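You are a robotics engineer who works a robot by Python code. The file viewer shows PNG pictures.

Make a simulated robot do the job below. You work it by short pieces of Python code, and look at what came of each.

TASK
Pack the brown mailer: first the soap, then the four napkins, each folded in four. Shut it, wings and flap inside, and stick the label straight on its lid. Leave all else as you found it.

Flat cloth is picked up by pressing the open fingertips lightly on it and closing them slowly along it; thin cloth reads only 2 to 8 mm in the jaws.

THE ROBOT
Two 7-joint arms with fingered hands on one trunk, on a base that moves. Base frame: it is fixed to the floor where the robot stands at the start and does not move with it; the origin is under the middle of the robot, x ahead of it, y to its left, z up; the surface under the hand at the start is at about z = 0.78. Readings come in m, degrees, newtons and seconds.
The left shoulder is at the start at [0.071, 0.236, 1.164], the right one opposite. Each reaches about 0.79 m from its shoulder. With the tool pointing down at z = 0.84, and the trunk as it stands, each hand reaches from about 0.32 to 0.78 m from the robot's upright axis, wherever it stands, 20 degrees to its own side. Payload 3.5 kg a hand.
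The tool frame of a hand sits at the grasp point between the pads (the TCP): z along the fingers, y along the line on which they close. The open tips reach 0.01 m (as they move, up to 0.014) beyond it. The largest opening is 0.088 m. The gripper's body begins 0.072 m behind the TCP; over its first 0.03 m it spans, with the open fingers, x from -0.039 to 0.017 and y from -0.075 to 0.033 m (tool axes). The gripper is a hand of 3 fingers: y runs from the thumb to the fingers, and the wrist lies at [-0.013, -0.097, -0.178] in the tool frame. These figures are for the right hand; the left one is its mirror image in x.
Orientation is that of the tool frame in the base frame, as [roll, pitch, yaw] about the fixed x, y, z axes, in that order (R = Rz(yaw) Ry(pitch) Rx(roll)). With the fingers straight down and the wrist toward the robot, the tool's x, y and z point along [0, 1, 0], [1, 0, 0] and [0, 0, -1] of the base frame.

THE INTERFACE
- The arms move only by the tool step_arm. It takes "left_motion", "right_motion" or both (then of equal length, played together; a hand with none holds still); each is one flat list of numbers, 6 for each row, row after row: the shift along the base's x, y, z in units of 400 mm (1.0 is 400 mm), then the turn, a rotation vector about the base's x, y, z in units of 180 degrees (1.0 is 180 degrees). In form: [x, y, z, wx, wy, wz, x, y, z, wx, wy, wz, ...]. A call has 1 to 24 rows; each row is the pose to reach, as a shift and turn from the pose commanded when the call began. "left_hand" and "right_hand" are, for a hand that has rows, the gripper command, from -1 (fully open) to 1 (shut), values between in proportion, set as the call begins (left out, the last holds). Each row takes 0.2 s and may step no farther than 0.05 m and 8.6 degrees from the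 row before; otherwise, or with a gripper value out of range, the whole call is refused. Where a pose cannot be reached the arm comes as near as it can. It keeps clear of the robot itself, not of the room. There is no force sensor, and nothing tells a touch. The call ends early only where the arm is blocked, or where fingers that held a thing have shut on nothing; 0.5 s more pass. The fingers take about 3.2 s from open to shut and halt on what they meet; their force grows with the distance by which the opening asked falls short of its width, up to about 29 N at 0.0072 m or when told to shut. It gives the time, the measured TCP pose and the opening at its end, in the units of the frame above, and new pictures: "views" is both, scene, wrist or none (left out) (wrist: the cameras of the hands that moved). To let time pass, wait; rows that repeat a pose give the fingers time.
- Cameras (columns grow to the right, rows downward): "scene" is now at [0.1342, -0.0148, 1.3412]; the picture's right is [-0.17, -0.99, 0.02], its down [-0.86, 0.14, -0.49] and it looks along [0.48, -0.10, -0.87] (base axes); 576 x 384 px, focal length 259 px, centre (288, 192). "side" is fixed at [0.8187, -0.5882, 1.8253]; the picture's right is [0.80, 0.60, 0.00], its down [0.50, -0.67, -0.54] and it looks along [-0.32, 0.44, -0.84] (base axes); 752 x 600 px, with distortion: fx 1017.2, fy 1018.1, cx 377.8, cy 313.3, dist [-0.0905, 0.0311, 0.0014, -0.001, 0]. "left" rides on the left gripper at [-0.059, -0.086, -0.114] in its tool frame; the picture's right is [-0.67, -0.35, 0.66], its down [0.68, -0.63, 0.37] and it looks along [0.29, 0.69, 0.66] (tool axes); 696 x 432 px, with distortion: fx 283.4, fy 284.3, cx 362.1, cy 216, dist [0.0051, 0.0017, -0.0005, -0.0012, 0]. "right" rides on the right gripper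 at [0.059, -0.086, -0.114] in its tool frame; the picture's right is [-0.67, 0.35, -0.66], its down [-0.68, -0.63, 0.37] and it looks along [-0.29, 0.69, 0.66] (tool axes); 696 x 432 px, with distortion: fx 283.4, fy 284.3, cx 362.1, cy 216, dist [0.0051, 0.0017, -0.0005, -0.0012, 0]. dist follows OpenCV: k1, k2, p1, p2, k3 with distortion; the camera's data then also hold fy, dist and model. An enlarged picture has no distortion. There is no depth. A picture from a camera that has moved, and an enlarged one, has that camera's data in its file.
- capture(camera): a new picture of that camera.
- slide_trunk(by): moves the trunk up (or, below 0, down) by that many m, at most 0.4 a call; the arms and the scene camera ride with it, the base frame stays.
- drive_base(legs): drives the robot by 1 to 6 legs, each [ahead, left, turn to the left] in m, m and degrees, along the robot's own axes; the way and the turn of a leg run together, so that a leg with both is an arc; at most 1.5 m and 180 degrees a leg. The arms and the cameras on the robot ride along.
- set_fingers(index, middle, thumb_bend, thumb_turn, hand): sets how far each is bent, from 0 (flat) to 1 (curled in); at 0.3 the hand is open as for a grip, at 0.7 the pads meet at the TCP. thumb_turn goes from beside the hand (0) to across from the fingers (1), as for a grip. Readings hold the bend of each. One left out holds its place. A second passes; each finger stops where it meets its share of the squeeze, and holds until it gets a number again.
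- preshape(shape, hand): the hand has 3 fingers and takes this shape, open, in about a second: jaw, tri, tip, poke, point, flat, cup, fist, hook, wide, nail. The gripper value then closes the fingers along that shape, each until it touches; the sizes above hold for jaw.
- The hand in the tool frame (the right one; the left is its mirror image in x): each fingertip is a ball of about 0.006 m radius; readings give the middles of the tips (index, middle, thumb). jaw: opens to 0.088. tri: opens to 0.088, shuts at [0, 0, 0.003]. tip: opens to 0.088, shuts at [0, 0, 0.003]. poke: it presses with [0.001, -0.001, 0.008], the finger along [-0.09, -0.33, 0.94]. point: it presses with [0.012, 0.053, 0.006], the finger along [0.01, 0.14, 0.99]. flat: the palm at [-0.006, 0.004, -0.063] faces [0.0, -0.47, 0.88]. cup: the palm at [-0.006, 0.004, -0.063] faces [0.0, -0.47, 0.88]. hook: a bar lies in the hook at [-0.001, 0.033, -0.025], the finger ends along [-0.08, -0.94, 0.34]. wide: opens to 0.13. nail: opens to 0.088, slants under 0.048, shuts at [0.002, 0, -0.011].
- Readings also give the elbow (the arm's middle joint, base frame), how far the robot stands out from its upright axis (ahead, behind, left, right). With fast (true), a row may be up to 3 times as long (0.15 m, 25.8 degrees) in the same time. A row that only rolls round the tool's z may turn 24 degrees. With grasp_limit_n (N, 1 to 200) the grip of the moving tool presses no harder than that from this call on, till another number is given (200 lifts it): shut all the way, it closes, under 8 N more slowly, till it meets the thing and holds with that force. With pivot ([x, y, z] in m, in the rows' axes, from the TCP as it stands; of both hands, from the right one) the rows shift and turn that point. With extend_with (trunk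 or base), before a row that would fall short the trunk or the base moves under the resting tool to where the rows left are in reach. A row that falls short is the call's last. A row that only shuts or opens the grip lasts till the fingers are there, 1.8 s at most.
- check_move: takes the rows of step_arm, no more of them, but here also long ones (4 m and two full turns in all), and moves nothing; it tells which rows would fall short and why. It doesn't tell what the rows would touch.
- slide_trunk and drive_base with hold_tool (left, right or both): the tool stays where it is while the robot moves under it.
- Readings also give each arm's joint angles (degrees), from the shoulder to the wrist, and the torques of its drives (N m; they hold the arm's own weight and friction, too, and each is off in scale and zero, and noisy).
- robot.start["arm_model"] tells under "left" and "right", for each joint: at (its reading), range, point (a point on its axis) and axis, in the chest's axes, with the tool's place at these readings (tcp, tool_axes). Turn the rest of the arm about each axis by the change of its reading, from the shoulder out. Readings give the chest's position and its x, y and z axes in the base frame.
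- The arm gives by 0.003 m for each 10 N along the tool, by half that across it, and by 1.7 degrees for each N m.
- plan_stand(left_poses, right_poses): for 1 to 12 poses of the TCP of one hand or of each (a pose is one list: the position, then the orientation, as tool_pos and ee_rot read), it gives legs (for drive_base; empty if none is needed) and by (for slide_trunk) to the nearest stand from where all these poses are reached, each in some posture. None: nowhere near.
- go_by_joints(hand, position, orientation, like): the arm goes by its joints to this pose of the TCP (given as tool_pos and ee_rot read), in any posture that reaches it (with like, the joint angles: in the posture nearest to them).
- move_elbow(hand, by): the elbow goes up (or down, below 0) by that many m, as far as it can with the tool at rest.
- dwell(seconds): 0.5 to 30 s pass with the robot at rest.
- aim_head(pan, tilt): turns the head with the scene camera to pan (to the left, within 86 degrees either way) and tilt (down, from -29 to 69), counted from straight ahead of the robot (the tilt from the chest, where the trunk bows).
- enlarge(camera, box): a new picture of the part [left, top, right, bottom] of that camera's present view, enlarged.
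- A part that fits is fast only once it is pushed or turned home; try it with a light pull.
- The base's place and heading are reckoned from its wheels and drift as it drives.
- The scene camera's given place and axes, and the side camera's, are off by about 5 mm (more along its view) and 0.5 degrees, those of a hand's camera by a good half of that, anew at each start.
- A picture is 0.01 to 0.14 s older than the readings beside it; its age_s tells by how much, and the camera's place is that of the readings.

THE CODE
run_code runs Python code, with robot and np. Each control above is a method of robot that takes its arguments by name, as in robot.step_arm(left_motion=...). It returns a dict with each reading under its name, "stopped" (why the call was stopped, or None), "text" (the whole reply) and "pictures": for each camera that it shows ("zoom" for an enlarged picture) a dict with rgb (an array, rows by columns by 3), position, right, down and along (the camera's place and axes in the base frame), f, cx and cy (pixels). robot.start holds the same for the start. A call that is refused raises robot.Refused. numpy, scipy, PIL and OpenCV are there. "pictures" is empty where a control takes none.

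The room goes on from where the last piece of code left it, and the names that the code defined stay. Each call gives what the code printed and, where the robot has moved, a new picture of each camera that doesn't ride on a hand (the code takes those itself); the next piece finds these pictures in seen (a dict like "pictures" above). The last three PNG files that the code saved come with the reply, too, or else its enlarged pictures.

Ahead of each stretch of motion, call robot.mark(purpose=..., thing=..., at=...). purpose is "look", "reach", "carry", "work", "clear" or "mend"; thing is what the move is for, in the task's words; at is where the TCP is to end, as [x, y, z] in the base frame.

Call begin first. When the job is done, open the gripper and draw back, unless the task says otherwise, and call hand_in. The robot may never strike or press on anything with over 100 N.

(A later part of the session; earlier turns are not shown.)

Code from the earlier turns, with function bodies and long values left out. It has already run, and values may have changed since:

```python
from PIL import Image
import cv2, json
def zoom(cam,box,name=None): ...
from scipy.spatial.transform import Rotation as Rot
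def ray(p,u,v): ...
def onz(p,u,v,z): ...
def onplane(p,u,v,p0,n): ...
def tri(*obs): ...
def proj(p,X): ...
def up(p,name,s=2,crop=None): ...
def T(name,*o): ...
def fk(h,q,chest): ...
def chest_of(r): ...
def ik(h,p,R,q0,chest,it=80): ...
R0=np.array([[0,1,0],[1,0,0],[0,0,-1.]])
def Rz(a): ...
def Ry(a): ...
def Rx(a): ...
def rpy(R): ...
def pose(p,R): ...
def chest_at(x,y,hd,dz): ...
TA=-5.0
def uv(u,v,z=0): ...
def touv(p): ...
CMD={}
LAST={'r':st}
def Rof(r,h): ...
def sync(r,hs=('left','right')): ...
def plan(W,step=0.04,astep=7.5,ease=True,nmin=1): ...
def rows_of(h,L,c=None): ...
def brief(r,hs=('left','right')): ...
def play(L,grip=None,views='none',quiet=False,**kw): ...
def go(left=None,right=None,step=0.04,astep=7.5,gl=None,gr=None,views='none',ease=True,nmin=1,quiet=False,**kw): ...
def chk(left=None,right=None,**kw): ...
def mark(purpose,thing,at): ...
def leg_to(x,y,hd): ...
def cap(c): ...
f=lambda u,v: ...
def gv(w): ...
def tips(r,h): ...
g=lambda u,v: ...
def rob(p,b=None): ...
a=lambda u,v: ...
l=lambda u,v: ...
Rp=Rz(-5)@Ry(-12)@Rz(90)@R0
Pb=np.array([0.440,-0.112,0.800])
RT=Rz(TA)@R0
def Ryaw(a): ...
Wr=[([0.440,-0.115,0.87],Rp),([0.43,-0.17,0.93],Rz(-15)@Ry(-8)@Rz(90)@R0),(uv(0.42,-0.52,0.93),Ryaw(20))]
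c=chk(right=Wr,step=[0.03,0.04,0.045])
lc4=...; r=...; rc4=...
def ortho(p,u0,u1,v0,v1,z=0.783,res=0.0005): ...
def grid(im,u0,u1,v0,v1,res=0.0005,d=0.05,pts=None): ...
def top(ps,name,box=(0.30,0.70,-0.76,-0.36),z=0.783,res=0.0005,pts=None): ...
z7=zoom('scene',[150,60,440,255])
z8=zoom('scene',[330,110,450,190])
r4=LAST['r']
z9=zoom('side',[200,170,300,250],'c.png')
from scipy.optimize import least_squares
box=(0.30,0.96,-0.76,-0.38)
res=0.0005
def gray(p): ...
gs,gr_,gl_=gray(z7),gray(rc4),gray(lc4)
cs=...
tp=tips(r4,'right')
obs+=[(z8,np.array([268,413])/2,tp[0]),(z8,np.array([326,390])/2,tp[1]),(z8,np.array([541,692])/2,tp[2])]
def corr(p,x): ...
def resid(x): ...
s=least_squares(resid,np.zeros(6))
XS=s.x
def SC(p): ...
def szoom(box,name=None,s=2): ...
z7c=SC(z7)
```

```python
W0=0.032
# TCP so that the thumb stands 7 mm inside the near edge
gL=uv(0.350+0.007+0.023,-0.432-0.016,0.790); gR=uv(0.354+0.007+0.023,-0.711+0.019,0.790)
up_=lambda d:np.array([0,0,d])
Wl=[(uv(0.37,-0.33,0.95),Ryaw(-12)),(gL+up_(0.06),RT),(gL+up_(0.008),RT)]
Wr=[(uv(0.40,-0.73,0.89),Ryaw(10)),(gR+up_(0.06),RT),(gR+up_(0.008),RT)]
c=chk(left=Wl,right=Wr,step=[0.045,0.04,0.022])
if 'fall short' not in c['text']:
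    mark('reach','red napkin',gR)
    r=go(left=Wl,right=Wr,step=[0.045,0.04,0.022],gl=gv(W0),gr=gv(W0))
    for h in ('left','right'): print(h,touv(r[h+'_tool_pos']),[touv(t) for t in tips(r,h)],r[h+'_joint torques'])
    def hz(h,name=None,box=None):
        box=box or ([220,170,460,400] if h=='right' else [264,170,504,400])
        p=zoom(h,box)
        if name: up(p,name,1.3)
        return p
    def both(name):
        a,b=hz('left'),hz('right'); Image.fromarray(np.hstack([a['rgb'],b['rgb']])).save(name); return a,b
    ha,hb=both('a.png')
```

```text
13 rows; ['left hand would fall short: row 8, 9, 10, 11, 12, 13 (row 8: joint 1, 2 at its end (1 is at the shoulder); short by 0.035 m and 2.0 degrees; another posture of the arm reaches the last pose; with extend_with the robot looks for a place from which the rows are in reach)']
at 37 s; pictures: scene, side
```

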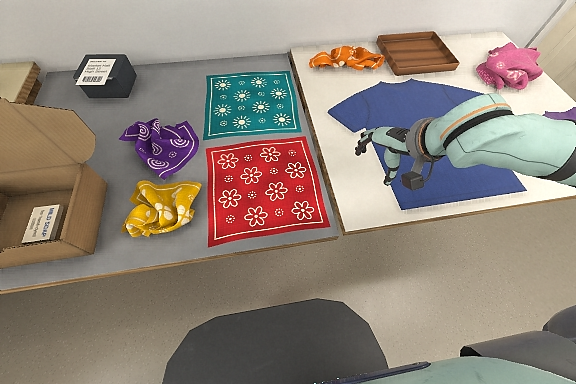

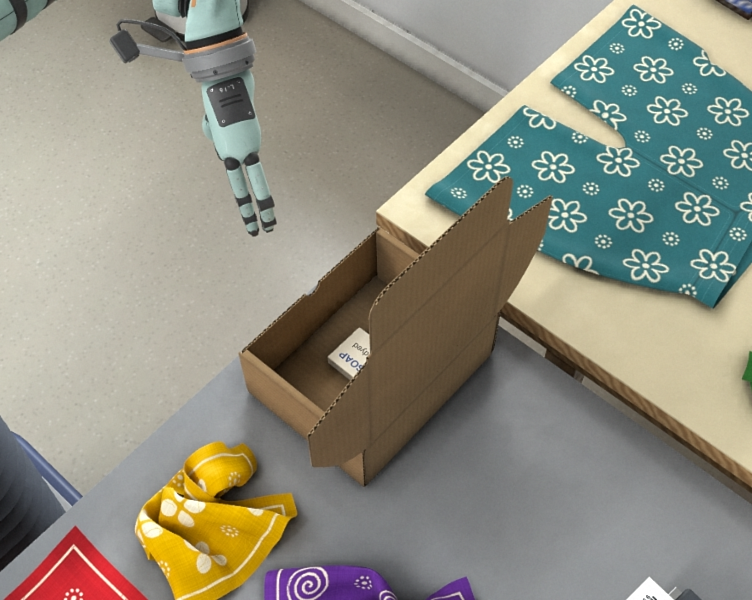

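```python
for w in [(uv(0.45,-0.33,0.97),Ryaw(-20)),(uv(0.45,-0.25,0.95),Ryaw(-25)),(uv(0.40,-0.2,0.92),Ryaw(-25)),(uv(0.47,-0.38,0.95),Ryaw(-10))]:
    c=chk(left=[w,(gL+up_(0.06),RT),(gL+up_(0.008),RT)],step=[0.045,0.04,0.022])
ch=chest_of(LAST['r']); q0=np.array(LAST['r']['left_joint angles'])
q,e=ik('left',gL+up_(0.08),RT,[35,55,-25,115,70,-75,75],ch); print(q,e)
for t in np.linspace(0,1,7):
    p,R,pts,_=fk('left',q0+(q-q0)*t,ch); print(touv(p),R[:,2],touv(pts[3]))
```

```text
15 rows; every row is in reach
15 rows; every row is in reach
15 rows; every row is in reach
18 rows; every row is in reach
[  38.4851   35.9282  -51.6028  136.7473   64.8031 -136.5635  122.7528] 1.872075416895686e-05
[ 0.3382 -0.1239  1.0634] [ 0.0009 -0.0055 -1.    ] [-0.0061 -0.0091  1.1383]
[ 0.3331 -0.1287  0.9864] [-0.1698 -0.0574 -0.9838] [ 0.0072 -0.0147  1.0837]
[ 0.3378 -0.1641  0.9208] [-0.2916 -0.0937 -0.9519] [ 0.0365 -0.0285  1.0317]
[ 0.3502 -0.2223  0.8745] [-0.3498 -0.0886 -0.9326] [ 0.0793 -0.0516  0.988 ]
[ 0.3655 -0.2941  0.8512] [-0.3277 -0.0478 -0.9436] [ 0.1313 -0.0839  0.9574]
[ 0.3776 -0.3715  0.8508] [-0.2101 -0.0026 -0.9777] [ 0.1869 -0.1243  0.9425]
[ 0.38  -0.448  0.87 ] [ 0. -0. -1.] [ 0.2404 -0.1708  0.9439]
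at 37 s; pictures: scene, side
```

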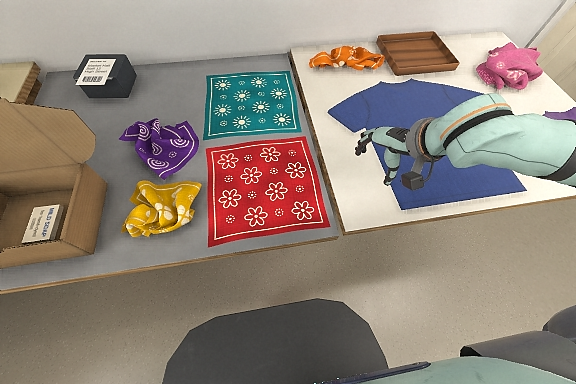

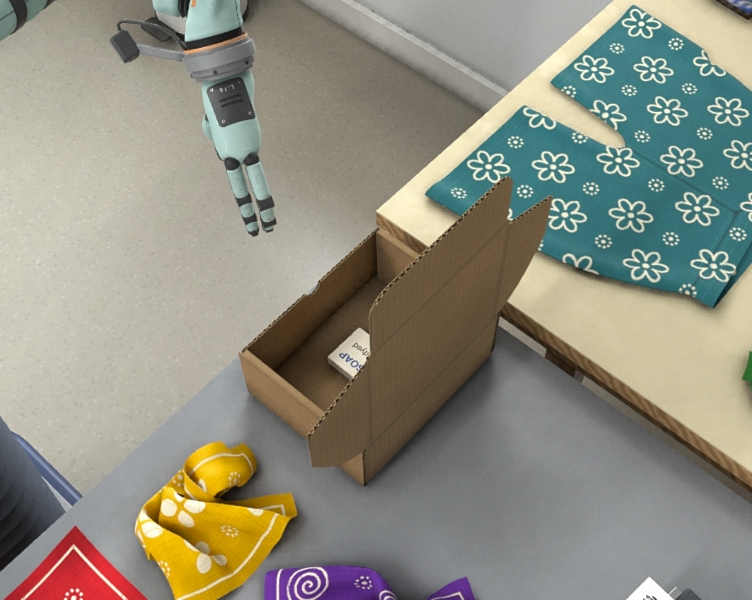

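```python
def hz(h,name=None,box=None):
    box=box or ([220,170,460,400] if h=='right' else [264,170,504,400])
    p=zoom(h,box)
    if name: up(p,name,1.3)
    return p
def both(name):
    a,b=hz('left'),hz('right'); Image.fromarray(np.hstack([a['rgb'],b['rgb']])).save(name); return a,b
def rep(r,hs=('left','right')):
    for h in hs: print(h,'uv',touv(r[h+'_tool_pos']),'w',r[h+'_width'],'tips',np.array([touv(t) for t in tips(r,h)]).round(4).tolist(),'tq',r[h+'_joint torques'])
Wl=[(uv(0.44,-0.32,0.96),Ryaw(-20)),(gL+up_(0.06),RT),(gL+up_(0.008),RT)]
c=chk(left=Wl,right=Wr,step=[0.045,0.04,0.022])
if 'fall short' not in c['text']:
    mark('reach','red napkin',gR)
    r=go(left=Wl,right=Wr,step=[0.045,0.04,0.022],gl=gv(W0),gr=gv(W0))
    rep(r); ha,hb=both('a.png')
```

```text
15 rows; ['every row is in reach']
left [0.3388, -0.4827, 0.7993] [-179.7, -0.4, 85.1] w 0.031 q [38.5, 40.2, -64.2, 129.8, 47.0, -116.6, 119.0] elb [0.221, -0.177, 0.952]
right [0.3225, -0.7253, 0.7976] [-179.9, -0.2, 85.0] w 0.0325 q [33.1, 48.6, -59.0, 132.5, 43.3, -106.6, 111.1] elb [0.122, -0.999, 0.967]
left uv [ 0.3796 -0.4513  0.7993] w 0.031 tips [[0.4015, -0.4564, 0.7946], [0.4018, -0.4426, 0.7962], [0.3566, -0.4517, 0.7972]] tq [7.48, 2.07, 3.97, 3.93, -0.27, -0.14, -0.03]
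right uv [ 0.3845 -0.6944  0.7976] w 0.0325 tips [[0.4063, -0.6888, 0.7951], [0.4063, -0.7039, 0.7927], [0.3614, -0.6944, 0.7959]] tq [7.88, 2.95, 3.87, 3.72, -0.25, -0.09, 0.01]
at 41 s; pictures: scene, side, a.png
```

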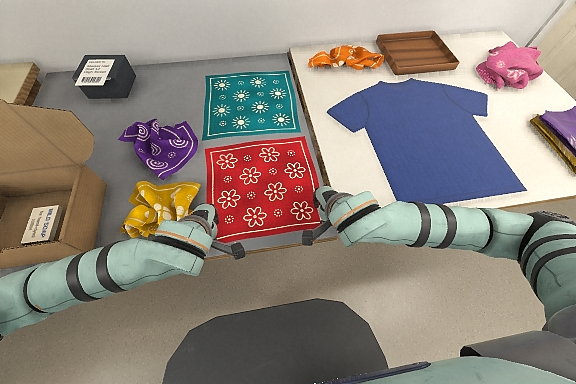

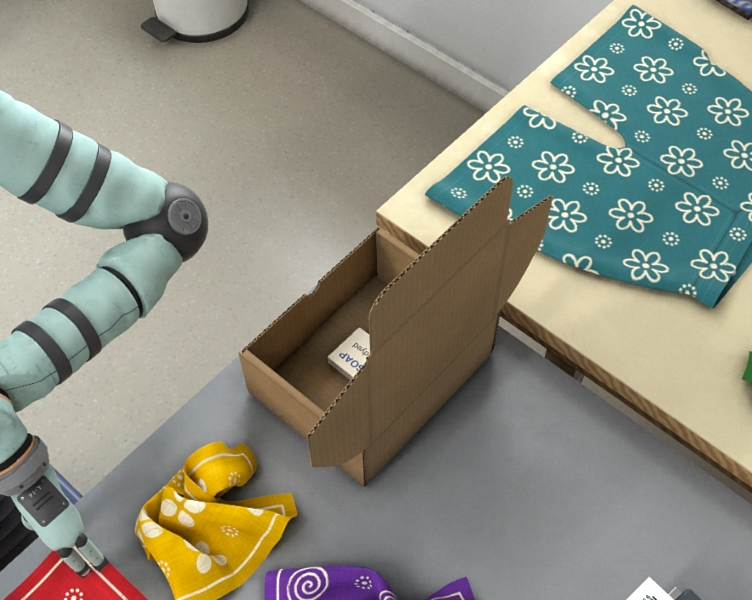

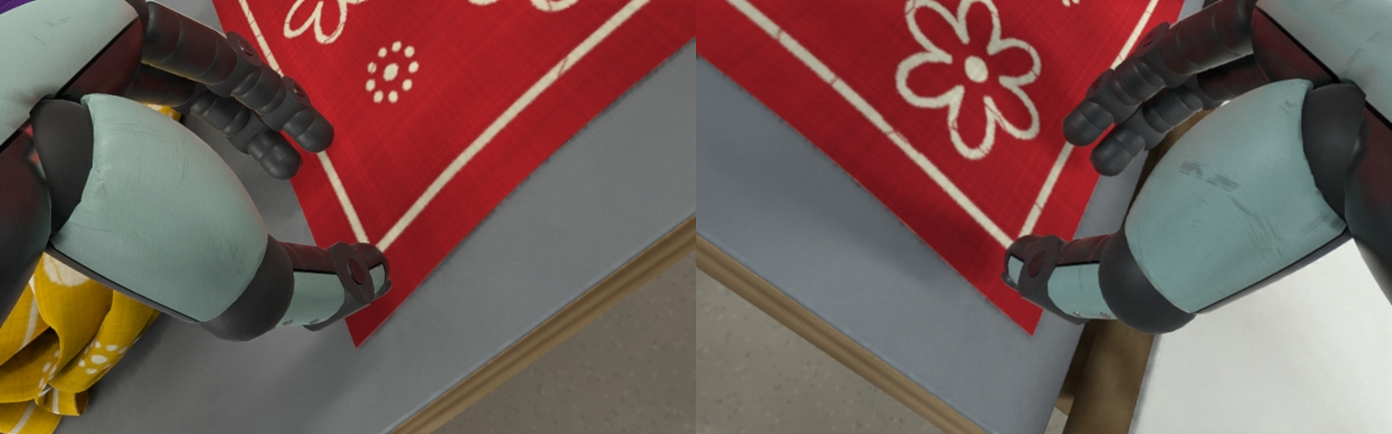

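```python
sync(LAST['r'])
RP=Rz(TA)@Ry(-2.5)@R0
gL=uv(0.3785,-0.4505,0.7908); gR=uv(0.3835,-0.6935,0.7903)
r=go(left=[(gL,RP)],right=[(gR,RP)],step=0.005); rep(r); print(r['left_fingertips'],r['right_fingertips'],r['left_bend'],r['right_bend'])
ha,hb=both('a.png')
```

```text
left [0.3375, -0.4818, 0.7914] [177.3, 0.1, 85.1] w 0.031 q [37.3, 40.9, -66.6, 129.7, 40.1, -113.3, 119.0] elb [0.214, -0.173, 0.95]
right [0.3211, -0.7238, 0.7908] [177.5, 0.2, 85.0] w 0.0325 q [31.7, 47.9, -60.8, 132.1, 37.5, -105.6, 111.4] elb [0.116, -0.997, 0.961]
left uv [ 0.3782 -0.4506  0.7914] w 0.031 tips [[0.4003, -0.4556, 0.7879], [0.4006, -0.4418, 0.7894], [0.3553, -0.4509, 0.7881]] tq [7.29, 2.55, 4.12, 3.63, -0.09, 0.0, -0.04]
right uv [ 0.383  -0.6931  0.7908] w 0.0325 tips [[0.4048, -0.6875, 0.7892], [0.405, -0.7026, 0.787], [0.3609, -0.6928, 0.7878]] tq [7.16, 2.95, 3.56, 3.44, -0.14, -0.04, 0.0]
[[-0.0051, 0.0219, 0.0045], [0.0087, 0.0223, 0.003], [-0.0003, -0.023, 0.0022]] [[0.0056, 0.0218, 0.0025], [-0.0095, 0.0218, 0.0048], [0.0003, -0.0222, 0.002]] [0.56, 0.55, 0.56, 1.0] [0.56, 0.55, 0.54, 1.0]
at 42 s; pictures: scene, side, a.png
```

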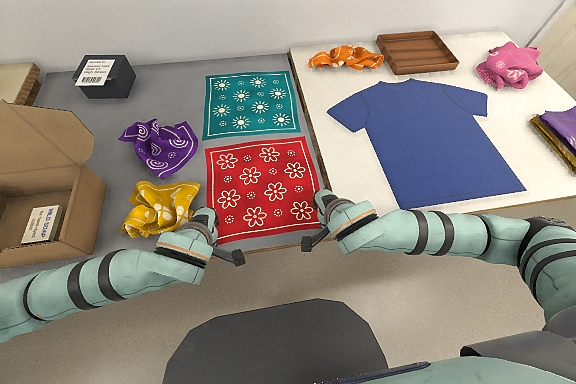

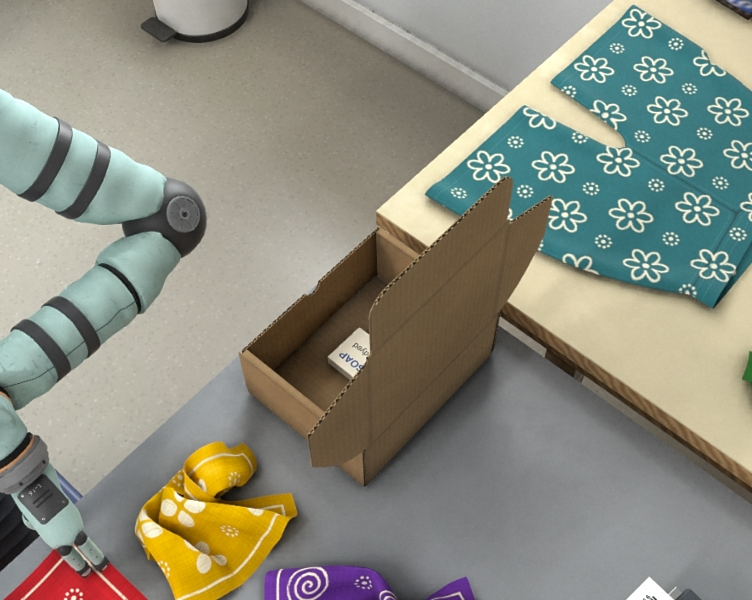

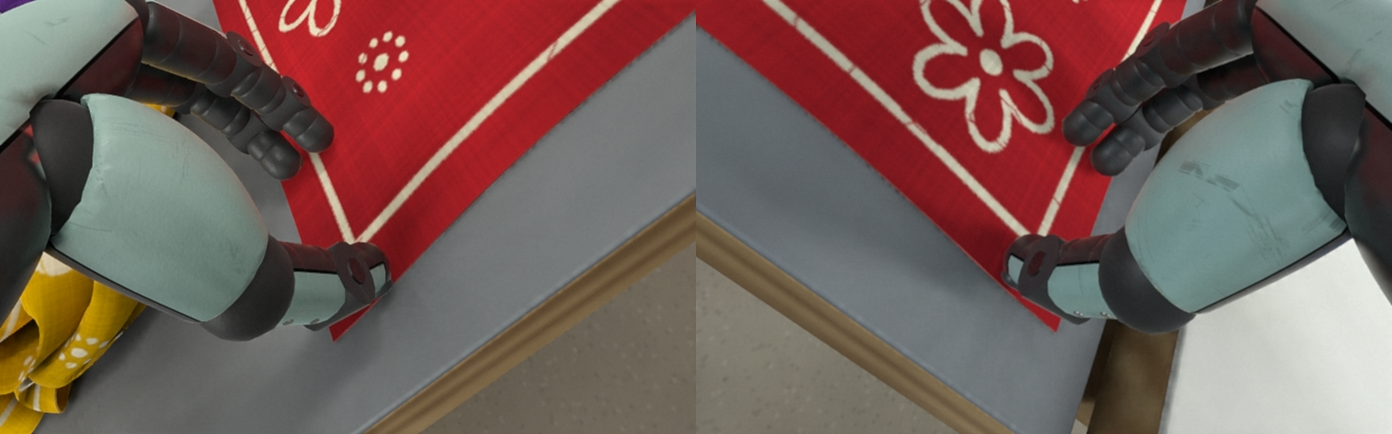

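```python
def fz(r,h,ref):
    t,R,pts,axs=fk(h,r[h+'_joint angles'],chest_of(r)); J=np.cross(axs,t-pts)
    d=np.array(r[h+'_joint torques'])-np.array(ref[h+'_joint torques'])
    return touv(-np.linalg.lstsq(J,d,rcond=None)[0]).round(1)
rA=r
gL=gL-up_(0.002); gR=gR-up_(0.002)
r=go(left=[(gL,RP)],right=[(gR,RP)],step=0.005); rep(r); print(r['left_fingertips'],r['right_fingertips'],fz(r,'left',rA),fz(r,'right',rA))
ha,hb=both('a.png')
```

```text
left [0.3369, -0.4817, 0.7909] [177.4, 0.2, 85.1] w 0.0313 q [37.3, 40.8, -66.6, 129.5, 40.1, -113.0, 118.9] elb [0.214, -0.173, 0.95]
right [0.3216, -0.7237, 0.7911] [177.6, 0.1, 85.0] w 0.0313 q [31.9, 47.9, -60.6, 131.9, 37.8, -105.3, 111.2] elb [0.117, -0.996, 0.961]
left uv [ 0.3776 -0.4505  0.7909] w 0.0313 tips [[0.3997, -0.4556, 0.7874], [0.4, -0.4418, 0.7889], [0.3548, -0.4507, 0.7874]] tq [6.39, 2.02, 3.17, 2.67, 0.13, -0.07, -0.1]
right uv [ 0.3835 -0.6929  0.7911] w 0.0313 tips [[0.4053, -0.6873, 0.7895], [0.4054, -0.7024, 0.7872], [0.3608, -0.6933, 0.7866]] tq [5.45, 3.62, 2.21, 2.2, 0.27, -0.06, -0.04]
[[-0.0051, 0.0219, 0.0045], [0.0087, 0.0223, 0.003], [-0.0001, -0.0229, 0.0025]] [[0.0056, 0.0218, 0.0025], [-0.0095, 0.0218, 0.0048], [-0.0004, -0.0228, 0.0035]] [-1.1  1.7  4.6] [0.6 1.2 4.5]
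at 43 s; pictures: scene, side, a.png
```

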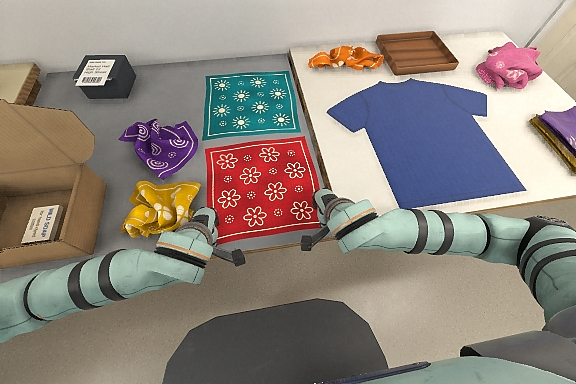

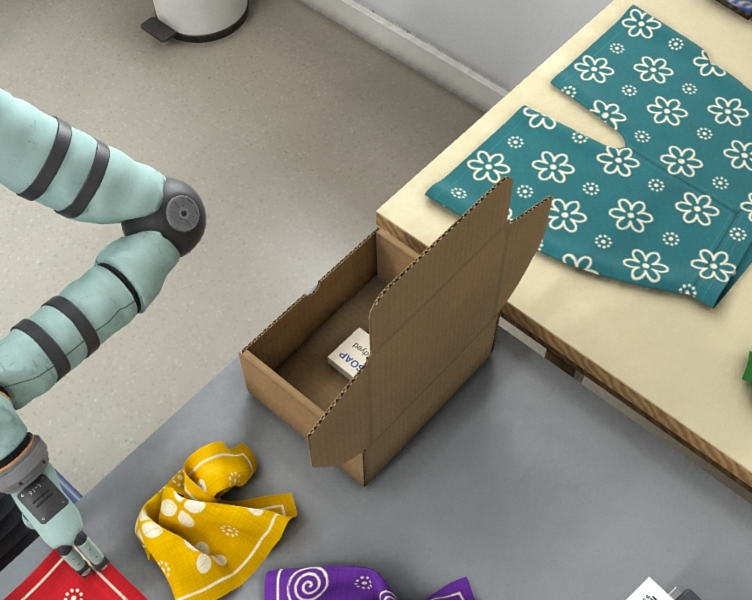

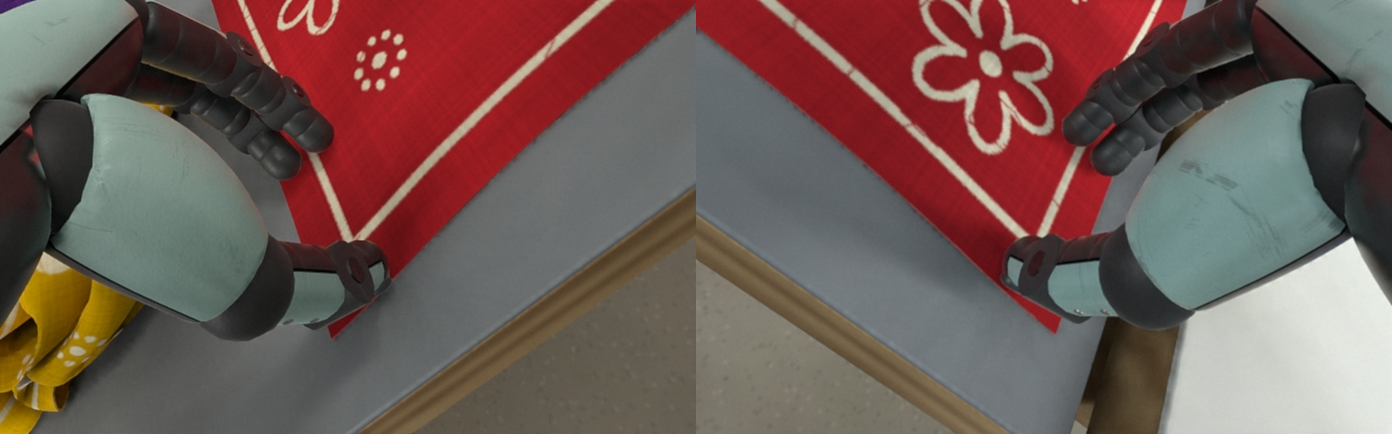

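```python
mark('work','red napkin',uv(0.595,-0.69,0.80))
d=uv(0.014,0,0)
r=go(left=[(gL+d,RP)],right=[(gR+d,RP)],gl=1,gr=1,nmin=6,ease=False,grasp_limit_n=20); rep(r); print(r['time_s'],r['left_fingertips'],r['right_fingertips'],fz(r,'left',rA),fz(r,'right',rA))
ha,hb=both('a.png')
```

```text
left [0.3512, -0.483, 0.7913] [177.4, 0.2, 85.0] w 0.0 q [39.6, 41.3, -66.6, 127.5, 41.2, -110.6, 118.1] elb [0.224, -0.174, 0.957]
right [0.3347, -0.7246, 0.7913] [177.5, 0.1, 85.0] w 0.0 q [33.3, 47.8, -59.9, 129.9, 38.6, -103.7, 109.9] elb [0.124, -0.995, 0.963]
left uv [ 0.392  -0.4506  0.7913] w 0.0 tips [[0.3919, -0.4557, 0.7873], [0.3958, -0.4418, 0.7886], [0.383, -0.4507, 0.7883]] tq [6.3, 2.49, 3.29, 1.44, 0.03, -0.22, -0.03]
right uv [ 0.3966 -0.6927  0.7913] w 0.0 tips [[0.3984, -0.6873, 0.7886], [0.3957, -0.7012, 0.7875], [0.3916, -0.6932, 0.7873]] tq [5.76, 3.45, 2.33, 1.9, -0.02, -0.04, -0.04]
44.4 [[-0.0051, -0.0002, 0.004], [0.0088, 0.0037, 0.0028], [-0.0001, -0.0091, 0.0026]] [[0.0054, 0.0017, 0.0028], [-0.0085, -0.001, 0.0038], [-0.0005, -0.0052, 0.0038]] [-4.2  1.9  7.8] [-1.1  0.4  5.5]
at 45 s; pictures: scene, side, a.png
```

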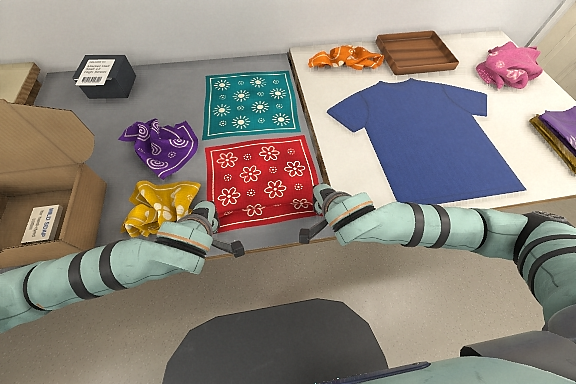

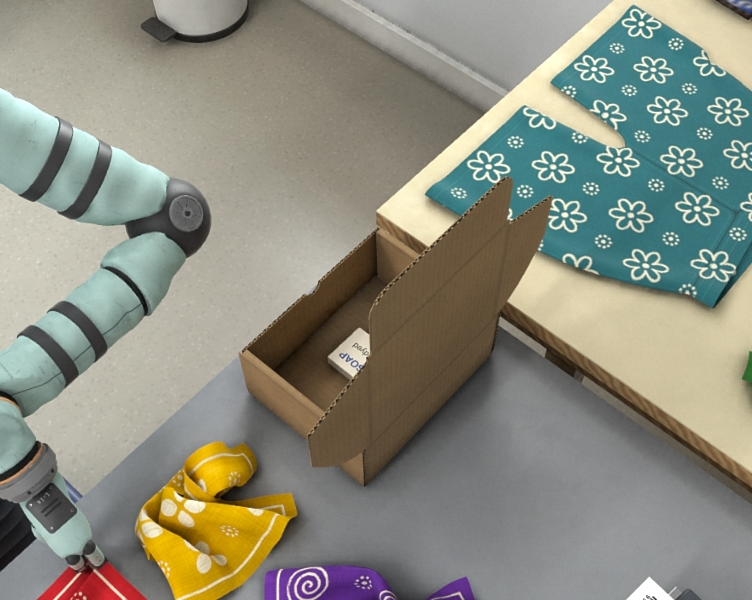

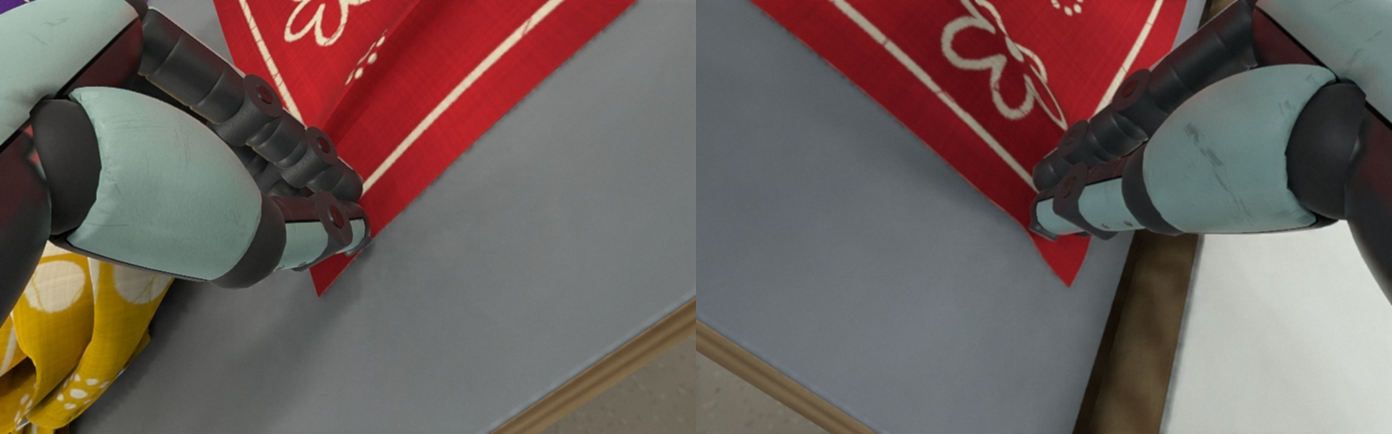

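```python
zz=szoom([180,125,350,255],'b.png')
pL,pR=CMD['left'][0],CMD['right'][0]
r=go(left=[(pL+uv(0.004,0,0.015),RP),(pL+uv(0.03,0,0.045),RP)],right=[(pR+uv(0.004,0,0.015),RP),(pR+uv(0.03,0,0.045),RP)],step=[0.01,0.018]); rep(r)
ha,hb=both('a.png'); zz=szoom([180,125,350,255],'c.png')
```

```text
left [0.3815, -0.4858, 0.8339] [177.3, 0.1, 85.1] w 0.0 q [43.8, 41.3, -59.9, 128.1, 51.0, -115.1, 116.3] elb [0.244, -0.18, 0.973]
right [0.3654, -0.7282, 0.8339] [177.5, 0.2, 85.0] w 0.0 q [38.9, 48.5, -54.7, 130.4, 49.4, -108.0, 109.1] elb [0.149, -0.995, 0.983]
left uv [ 0.4224 -0.4507  0.8339] w 0.0 tips [[0.4248, -0.4561, 0.8312], [0.4231, -0.4412, 0.831], [0.4182, -0.4504, 0.8315]] tq [8.65, 2.76, 4.89, 3.34, -0.42, 0.04, -0.06]
right uv [ 0.4275 -0.6936  0.8339] w 0.0 tips [[0.432, -0.6878, 0.8304], [0.4276, -0.7032, 0.8299], [0.4252, -0.6949, 0.8321]] tq [8.96, 3.87, 4.36, 3.51, -0.3, 0.06, 0.01]
at 47 s; pictures: scene, side, b.png, a.png, c.png
```

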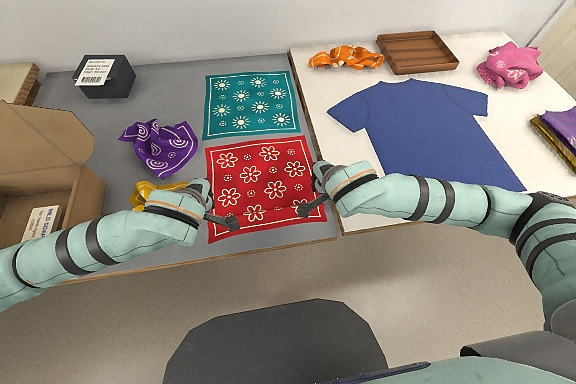

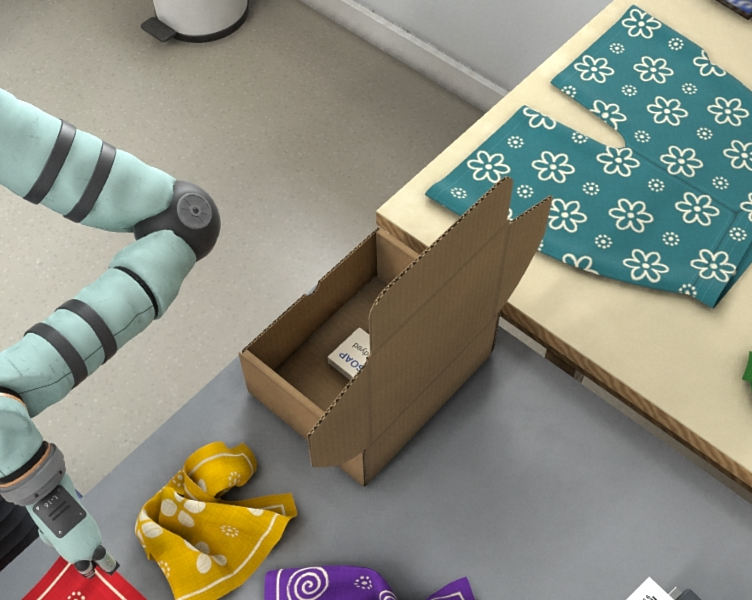

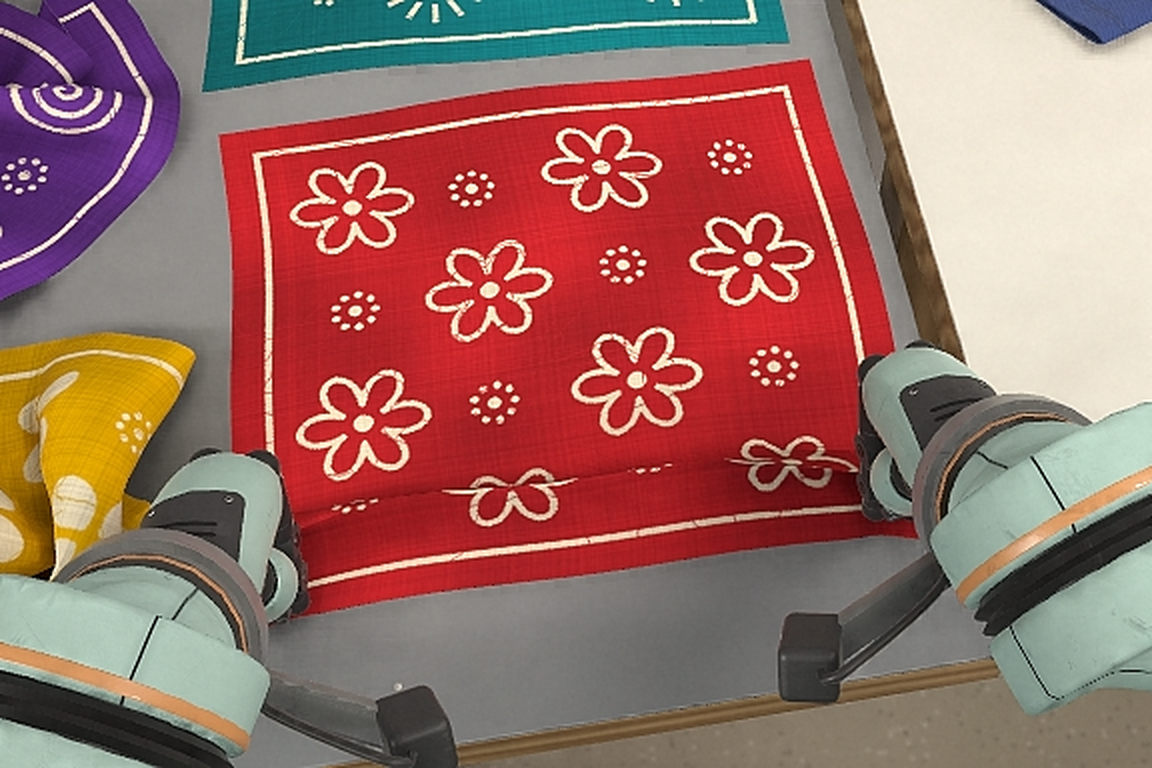

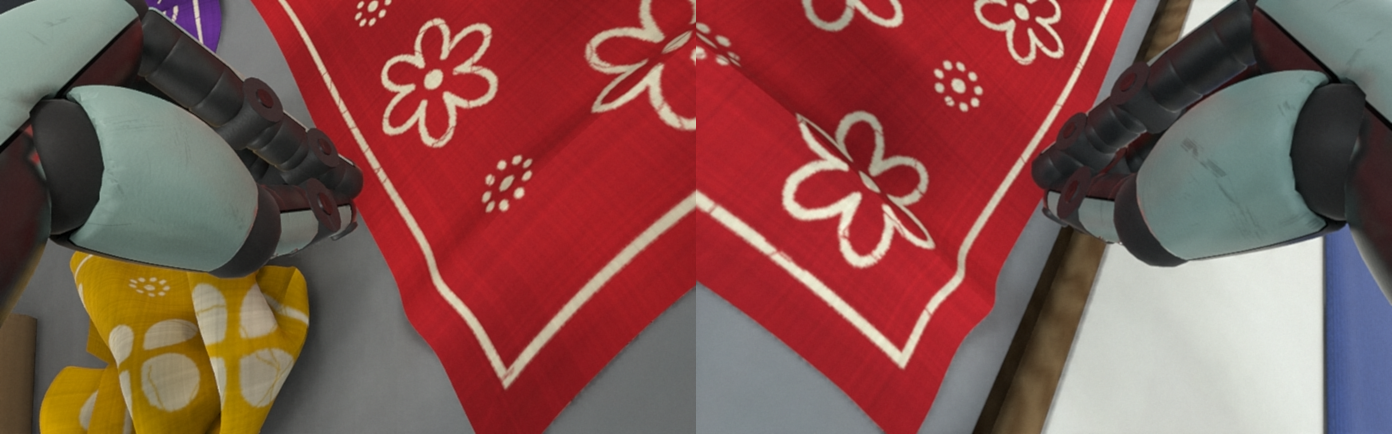

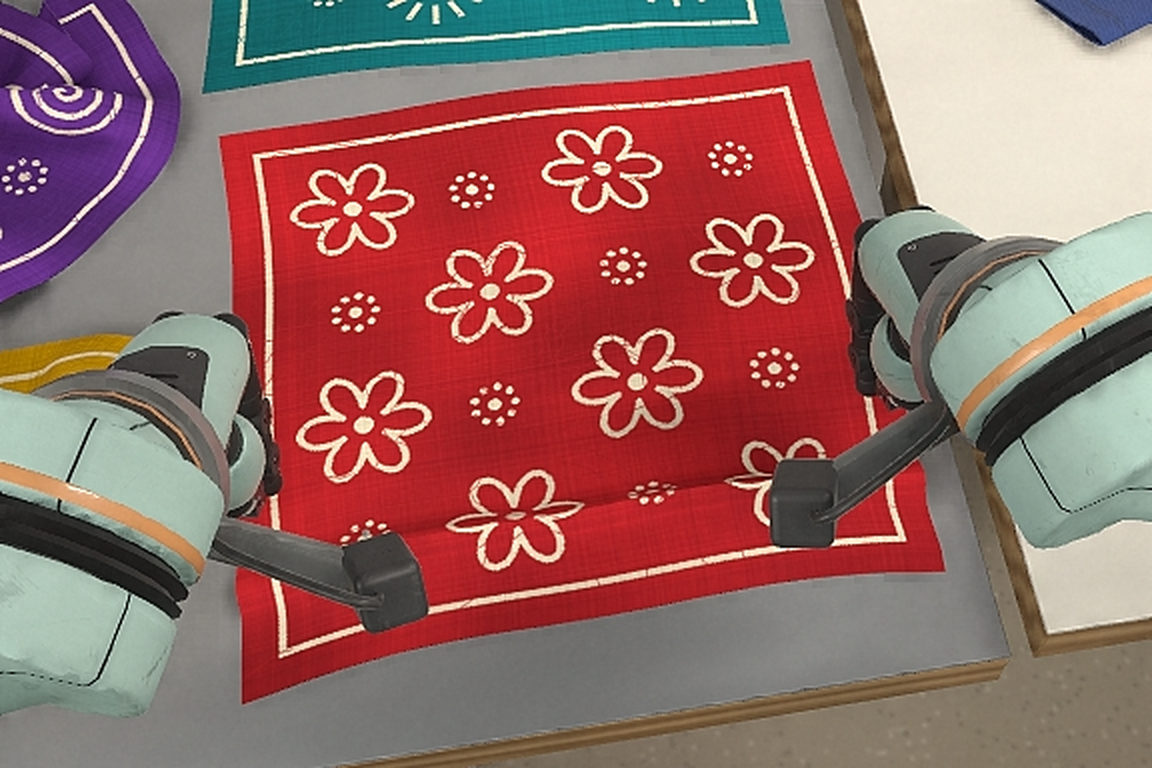

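```python
lc5=cap('left'); rc5=cap('right')
top([zz,lc5,rc5],'a.png',box=(0.32,0.66,-0.74,-0.40),res=0.0007)
```

```text
at 49 s; pictures: a.png
```

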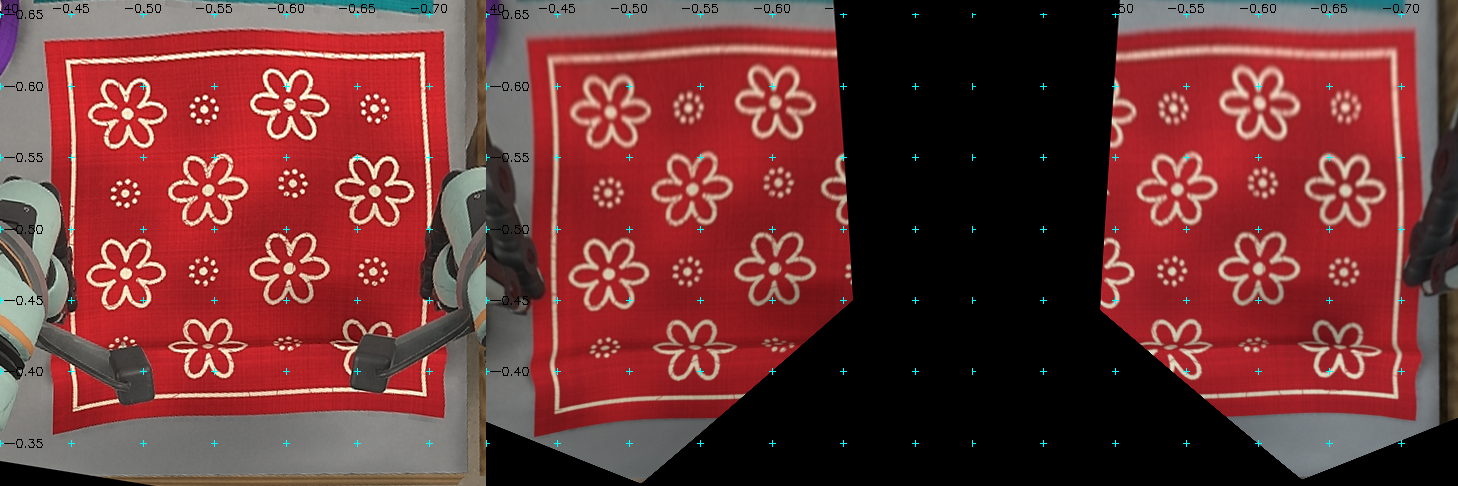

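```python
W0=0.035
gL=uv(0.359+0.006+0.024,-0.453,0.788); gR=uv(0.368+0.006+0.024,-0.692,0.788)
mark('mend','red napkin',gR)
r=go(left=[(gL+up_(0.018),RT),(gL,RT)],right=[(gR+up_(0.018),RT),(gR,RT)],step=[0.008,0.008],gl=gv(W0),gr=gv(W0)); rep(r); print(r['time_s'],fz(r,'left',rA),fz(r,'right',rA))
ha,hb=both('a.png')
r=go(left=[(gL,RT)],right=[(gR,RT)],gl=1,gr=1,grasp_limit_n=7,quiet=True); rep(r); print(r['time_s'],fz(r,'left',rA),fz(r,'right',rA))
ha,hb=both('b.png'); zz=szoom([180,125,350,255],'c.png')
```

```text
left [0.3476, -0.4854, 0.7903] [179.8, 0.2, 85.1] w 0.0339 q [39.3, 40.4, -65.3, 127.0, 44.3, -111.8, 117.5] elb [0.224, -0.178, 0.955]
right [0.3354, -0.7237, 0.7901] [179.9, 0.1, 85.0] w 0.0348 q [33.7, 47.2, -58.8, 128.9, 42.3, -104.2, 108.9] elb [0.127, -0.993, 0.964]
left uv [ 0.3886 -0.4533  0.7903] w 0.0339 tips [[0.4114, -0.4573, 0.7857], [0.4123, -0.4442, 0.7872], [0.3647, -0.4543, 0.7866]] tq [6.39, 1.96, 3.12, 2.39, 0.53, 0.17, -0.05]
right uv [ 0.3972 -0.6917  0.7901] w 0.0348 tips [[0.4216, -0.6864, 0.7867], [0.4217, -0.7008, 0.7868], [0.3727, -0.6919, 0.787]] tq [6.08, 3.22, 2.38, 2.7, 0.5, 0.16, 0.01]
51.8 [-1.9  2.4  5.9] [0.6 0.2 3.3]
left uv [ 0.3889 -0.4534  0.7907] w 0.0 tips [[0.3898, -0.4587, 0.7874], [0.3899, -0.4432, 0.7887], [0.3799, -0.4531, 0.7878]] tq [5.59, 2.31, 2.96, 1.73, 0.3, -0.07, -0.11]
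right uv [ 0.3973 -0.6913  0.7907] w 0.0 tips [[0.401, -0.6865, 0.7867], [0.4007, -0.701, 0.7861], [0.3884, -0.6919, 0.7868]] tq [5.63, 3.43, 2.11, 2.34, 0.41, -0.09, 0.0]
54.2 [-2.4  1.8  7.9] [0.6 0.7 4.4]
at 54 s; pictures: scene, side, a.png, b.png, c.png
```

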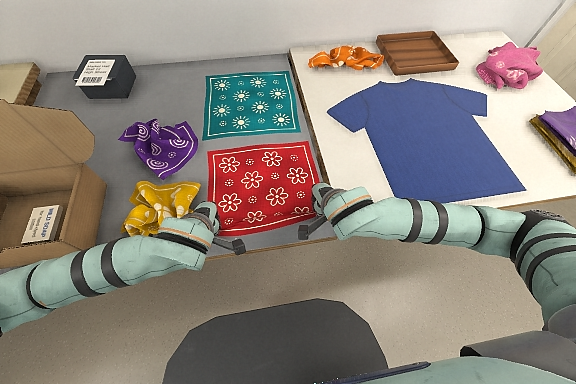

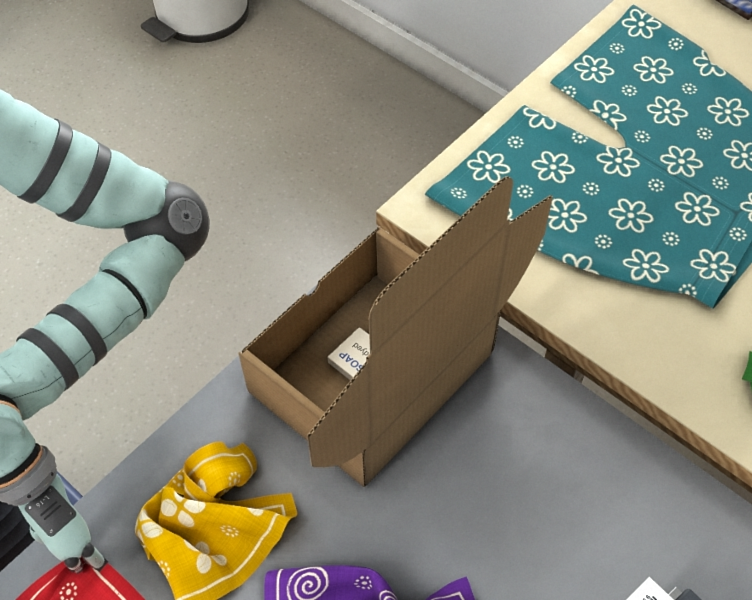

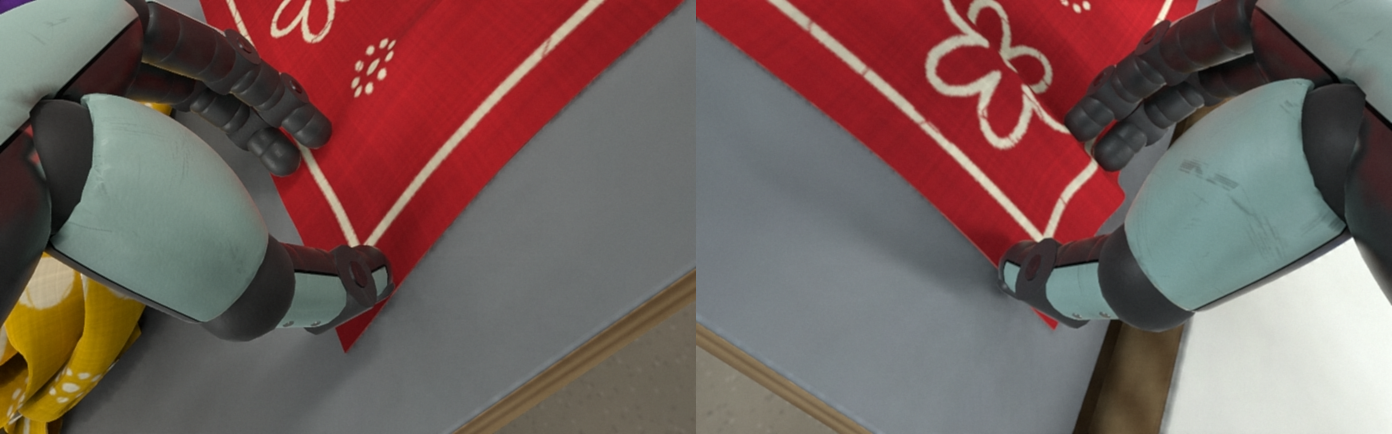

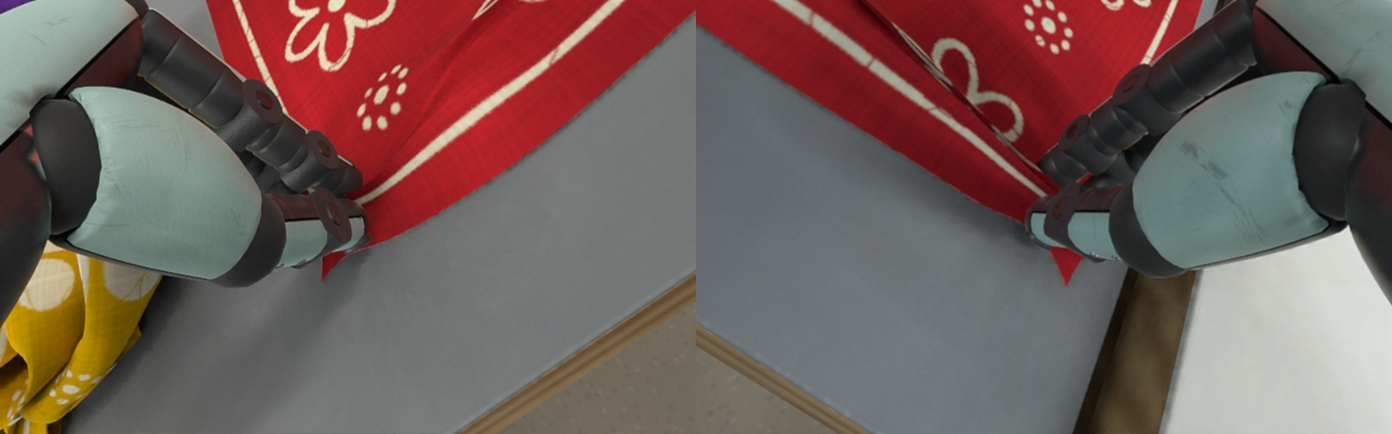

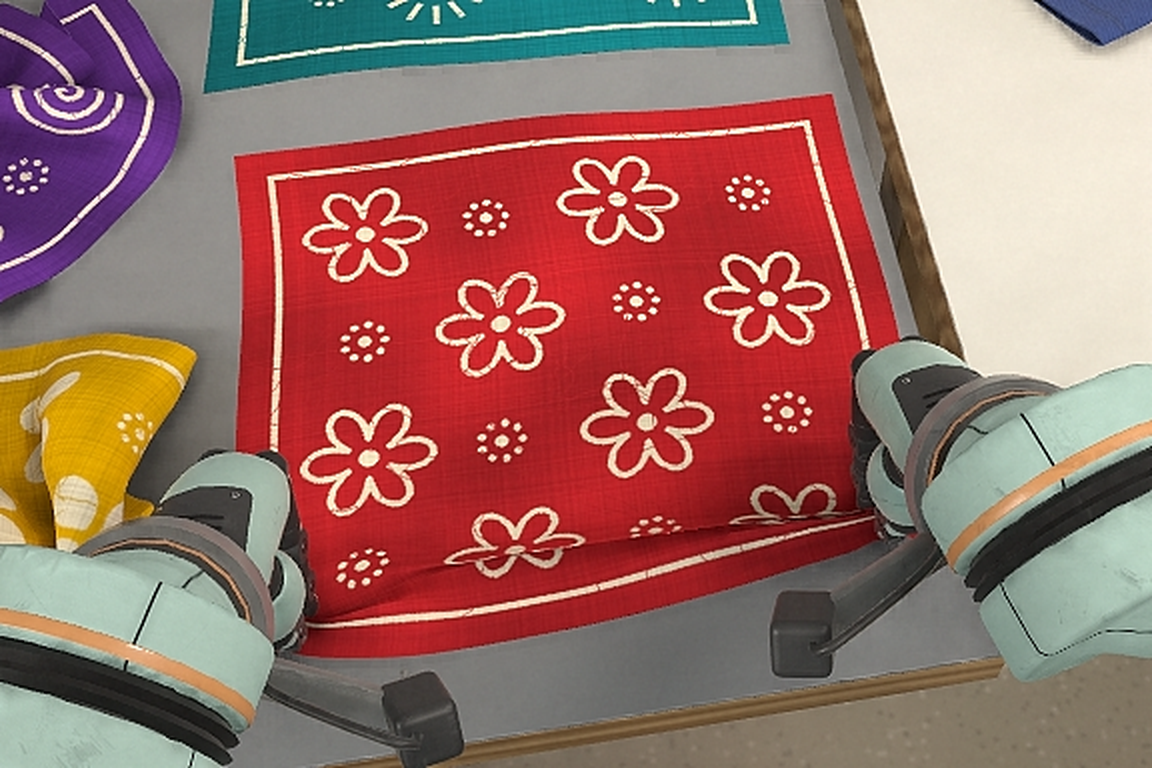

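```python
def q2(p,u,v,z=0.783,s=2): return touv(onz(p,u/s,v/s,z))
print(q2(zz,235,156),q2(zz,833,95))
mark('work','red napkin',uv(0.575,-0.69,0.80))
pL,pR=CMD['left'][0],CMD['right'][0]
r=go(left=[(pL+uv(0.003,0,0.015),RT),(pL+uv(0.03,0,0.05),RT)],right=[(pR+uv(0.003,0,0.015),RT),(pR+uv(0.03,0,0.05),RT)],step=[0.01,0.018],gl=1,gr=1,grasp_limit_n=15); rep(r)
ha,hb=both('a.png'); zz=szoom([180,125,350,255],'c.png')
```

```text
[ 0.6179 -0.4377  0.783 ] [ 0.6144 -0.7173  0.783 ]
left [0.3778, -0.4882, 0.8385] [179.9, 0.2, 85.1] w 0.0 q [44.9, 40.8, -58.8, 128.1, 56.2, -117.5, 117.4] elb [0.249, -0.184, 0.976]
right [0.366, -0.7269, 0.8385] [-180.0, 0.1, 85.0] w 0.0 q [40.1, 48.1, -53.2, 129.8, 54.6, -109.9, 109.0] elb [0.155, -0.993, 0.985]
left uv [ 0.4189 -0.4534  0.8385] w 0.0 tips [[0.4218, -0.458, 0.8347], [0.419, -0.4429, 0.8367], [0.4123, -0.4534, 0.8346]] tq [8.89, 2.11, 5.11, 3.41, -0.43, -0.03, 0.02]
right uv [ 0.428  -0.6922  0.8385] w 0.0 tips [[0.4309, -0.6875, 0.834], [0.4304, -0.7029, 0.8348], [0.42, -0.6939, 0.8352]] tq [8.83, 3.9, 4.5, 3.61, -0.32, 0.07, 0.0]
at 56 s; pictures: scene, side, a.png, c.png
```

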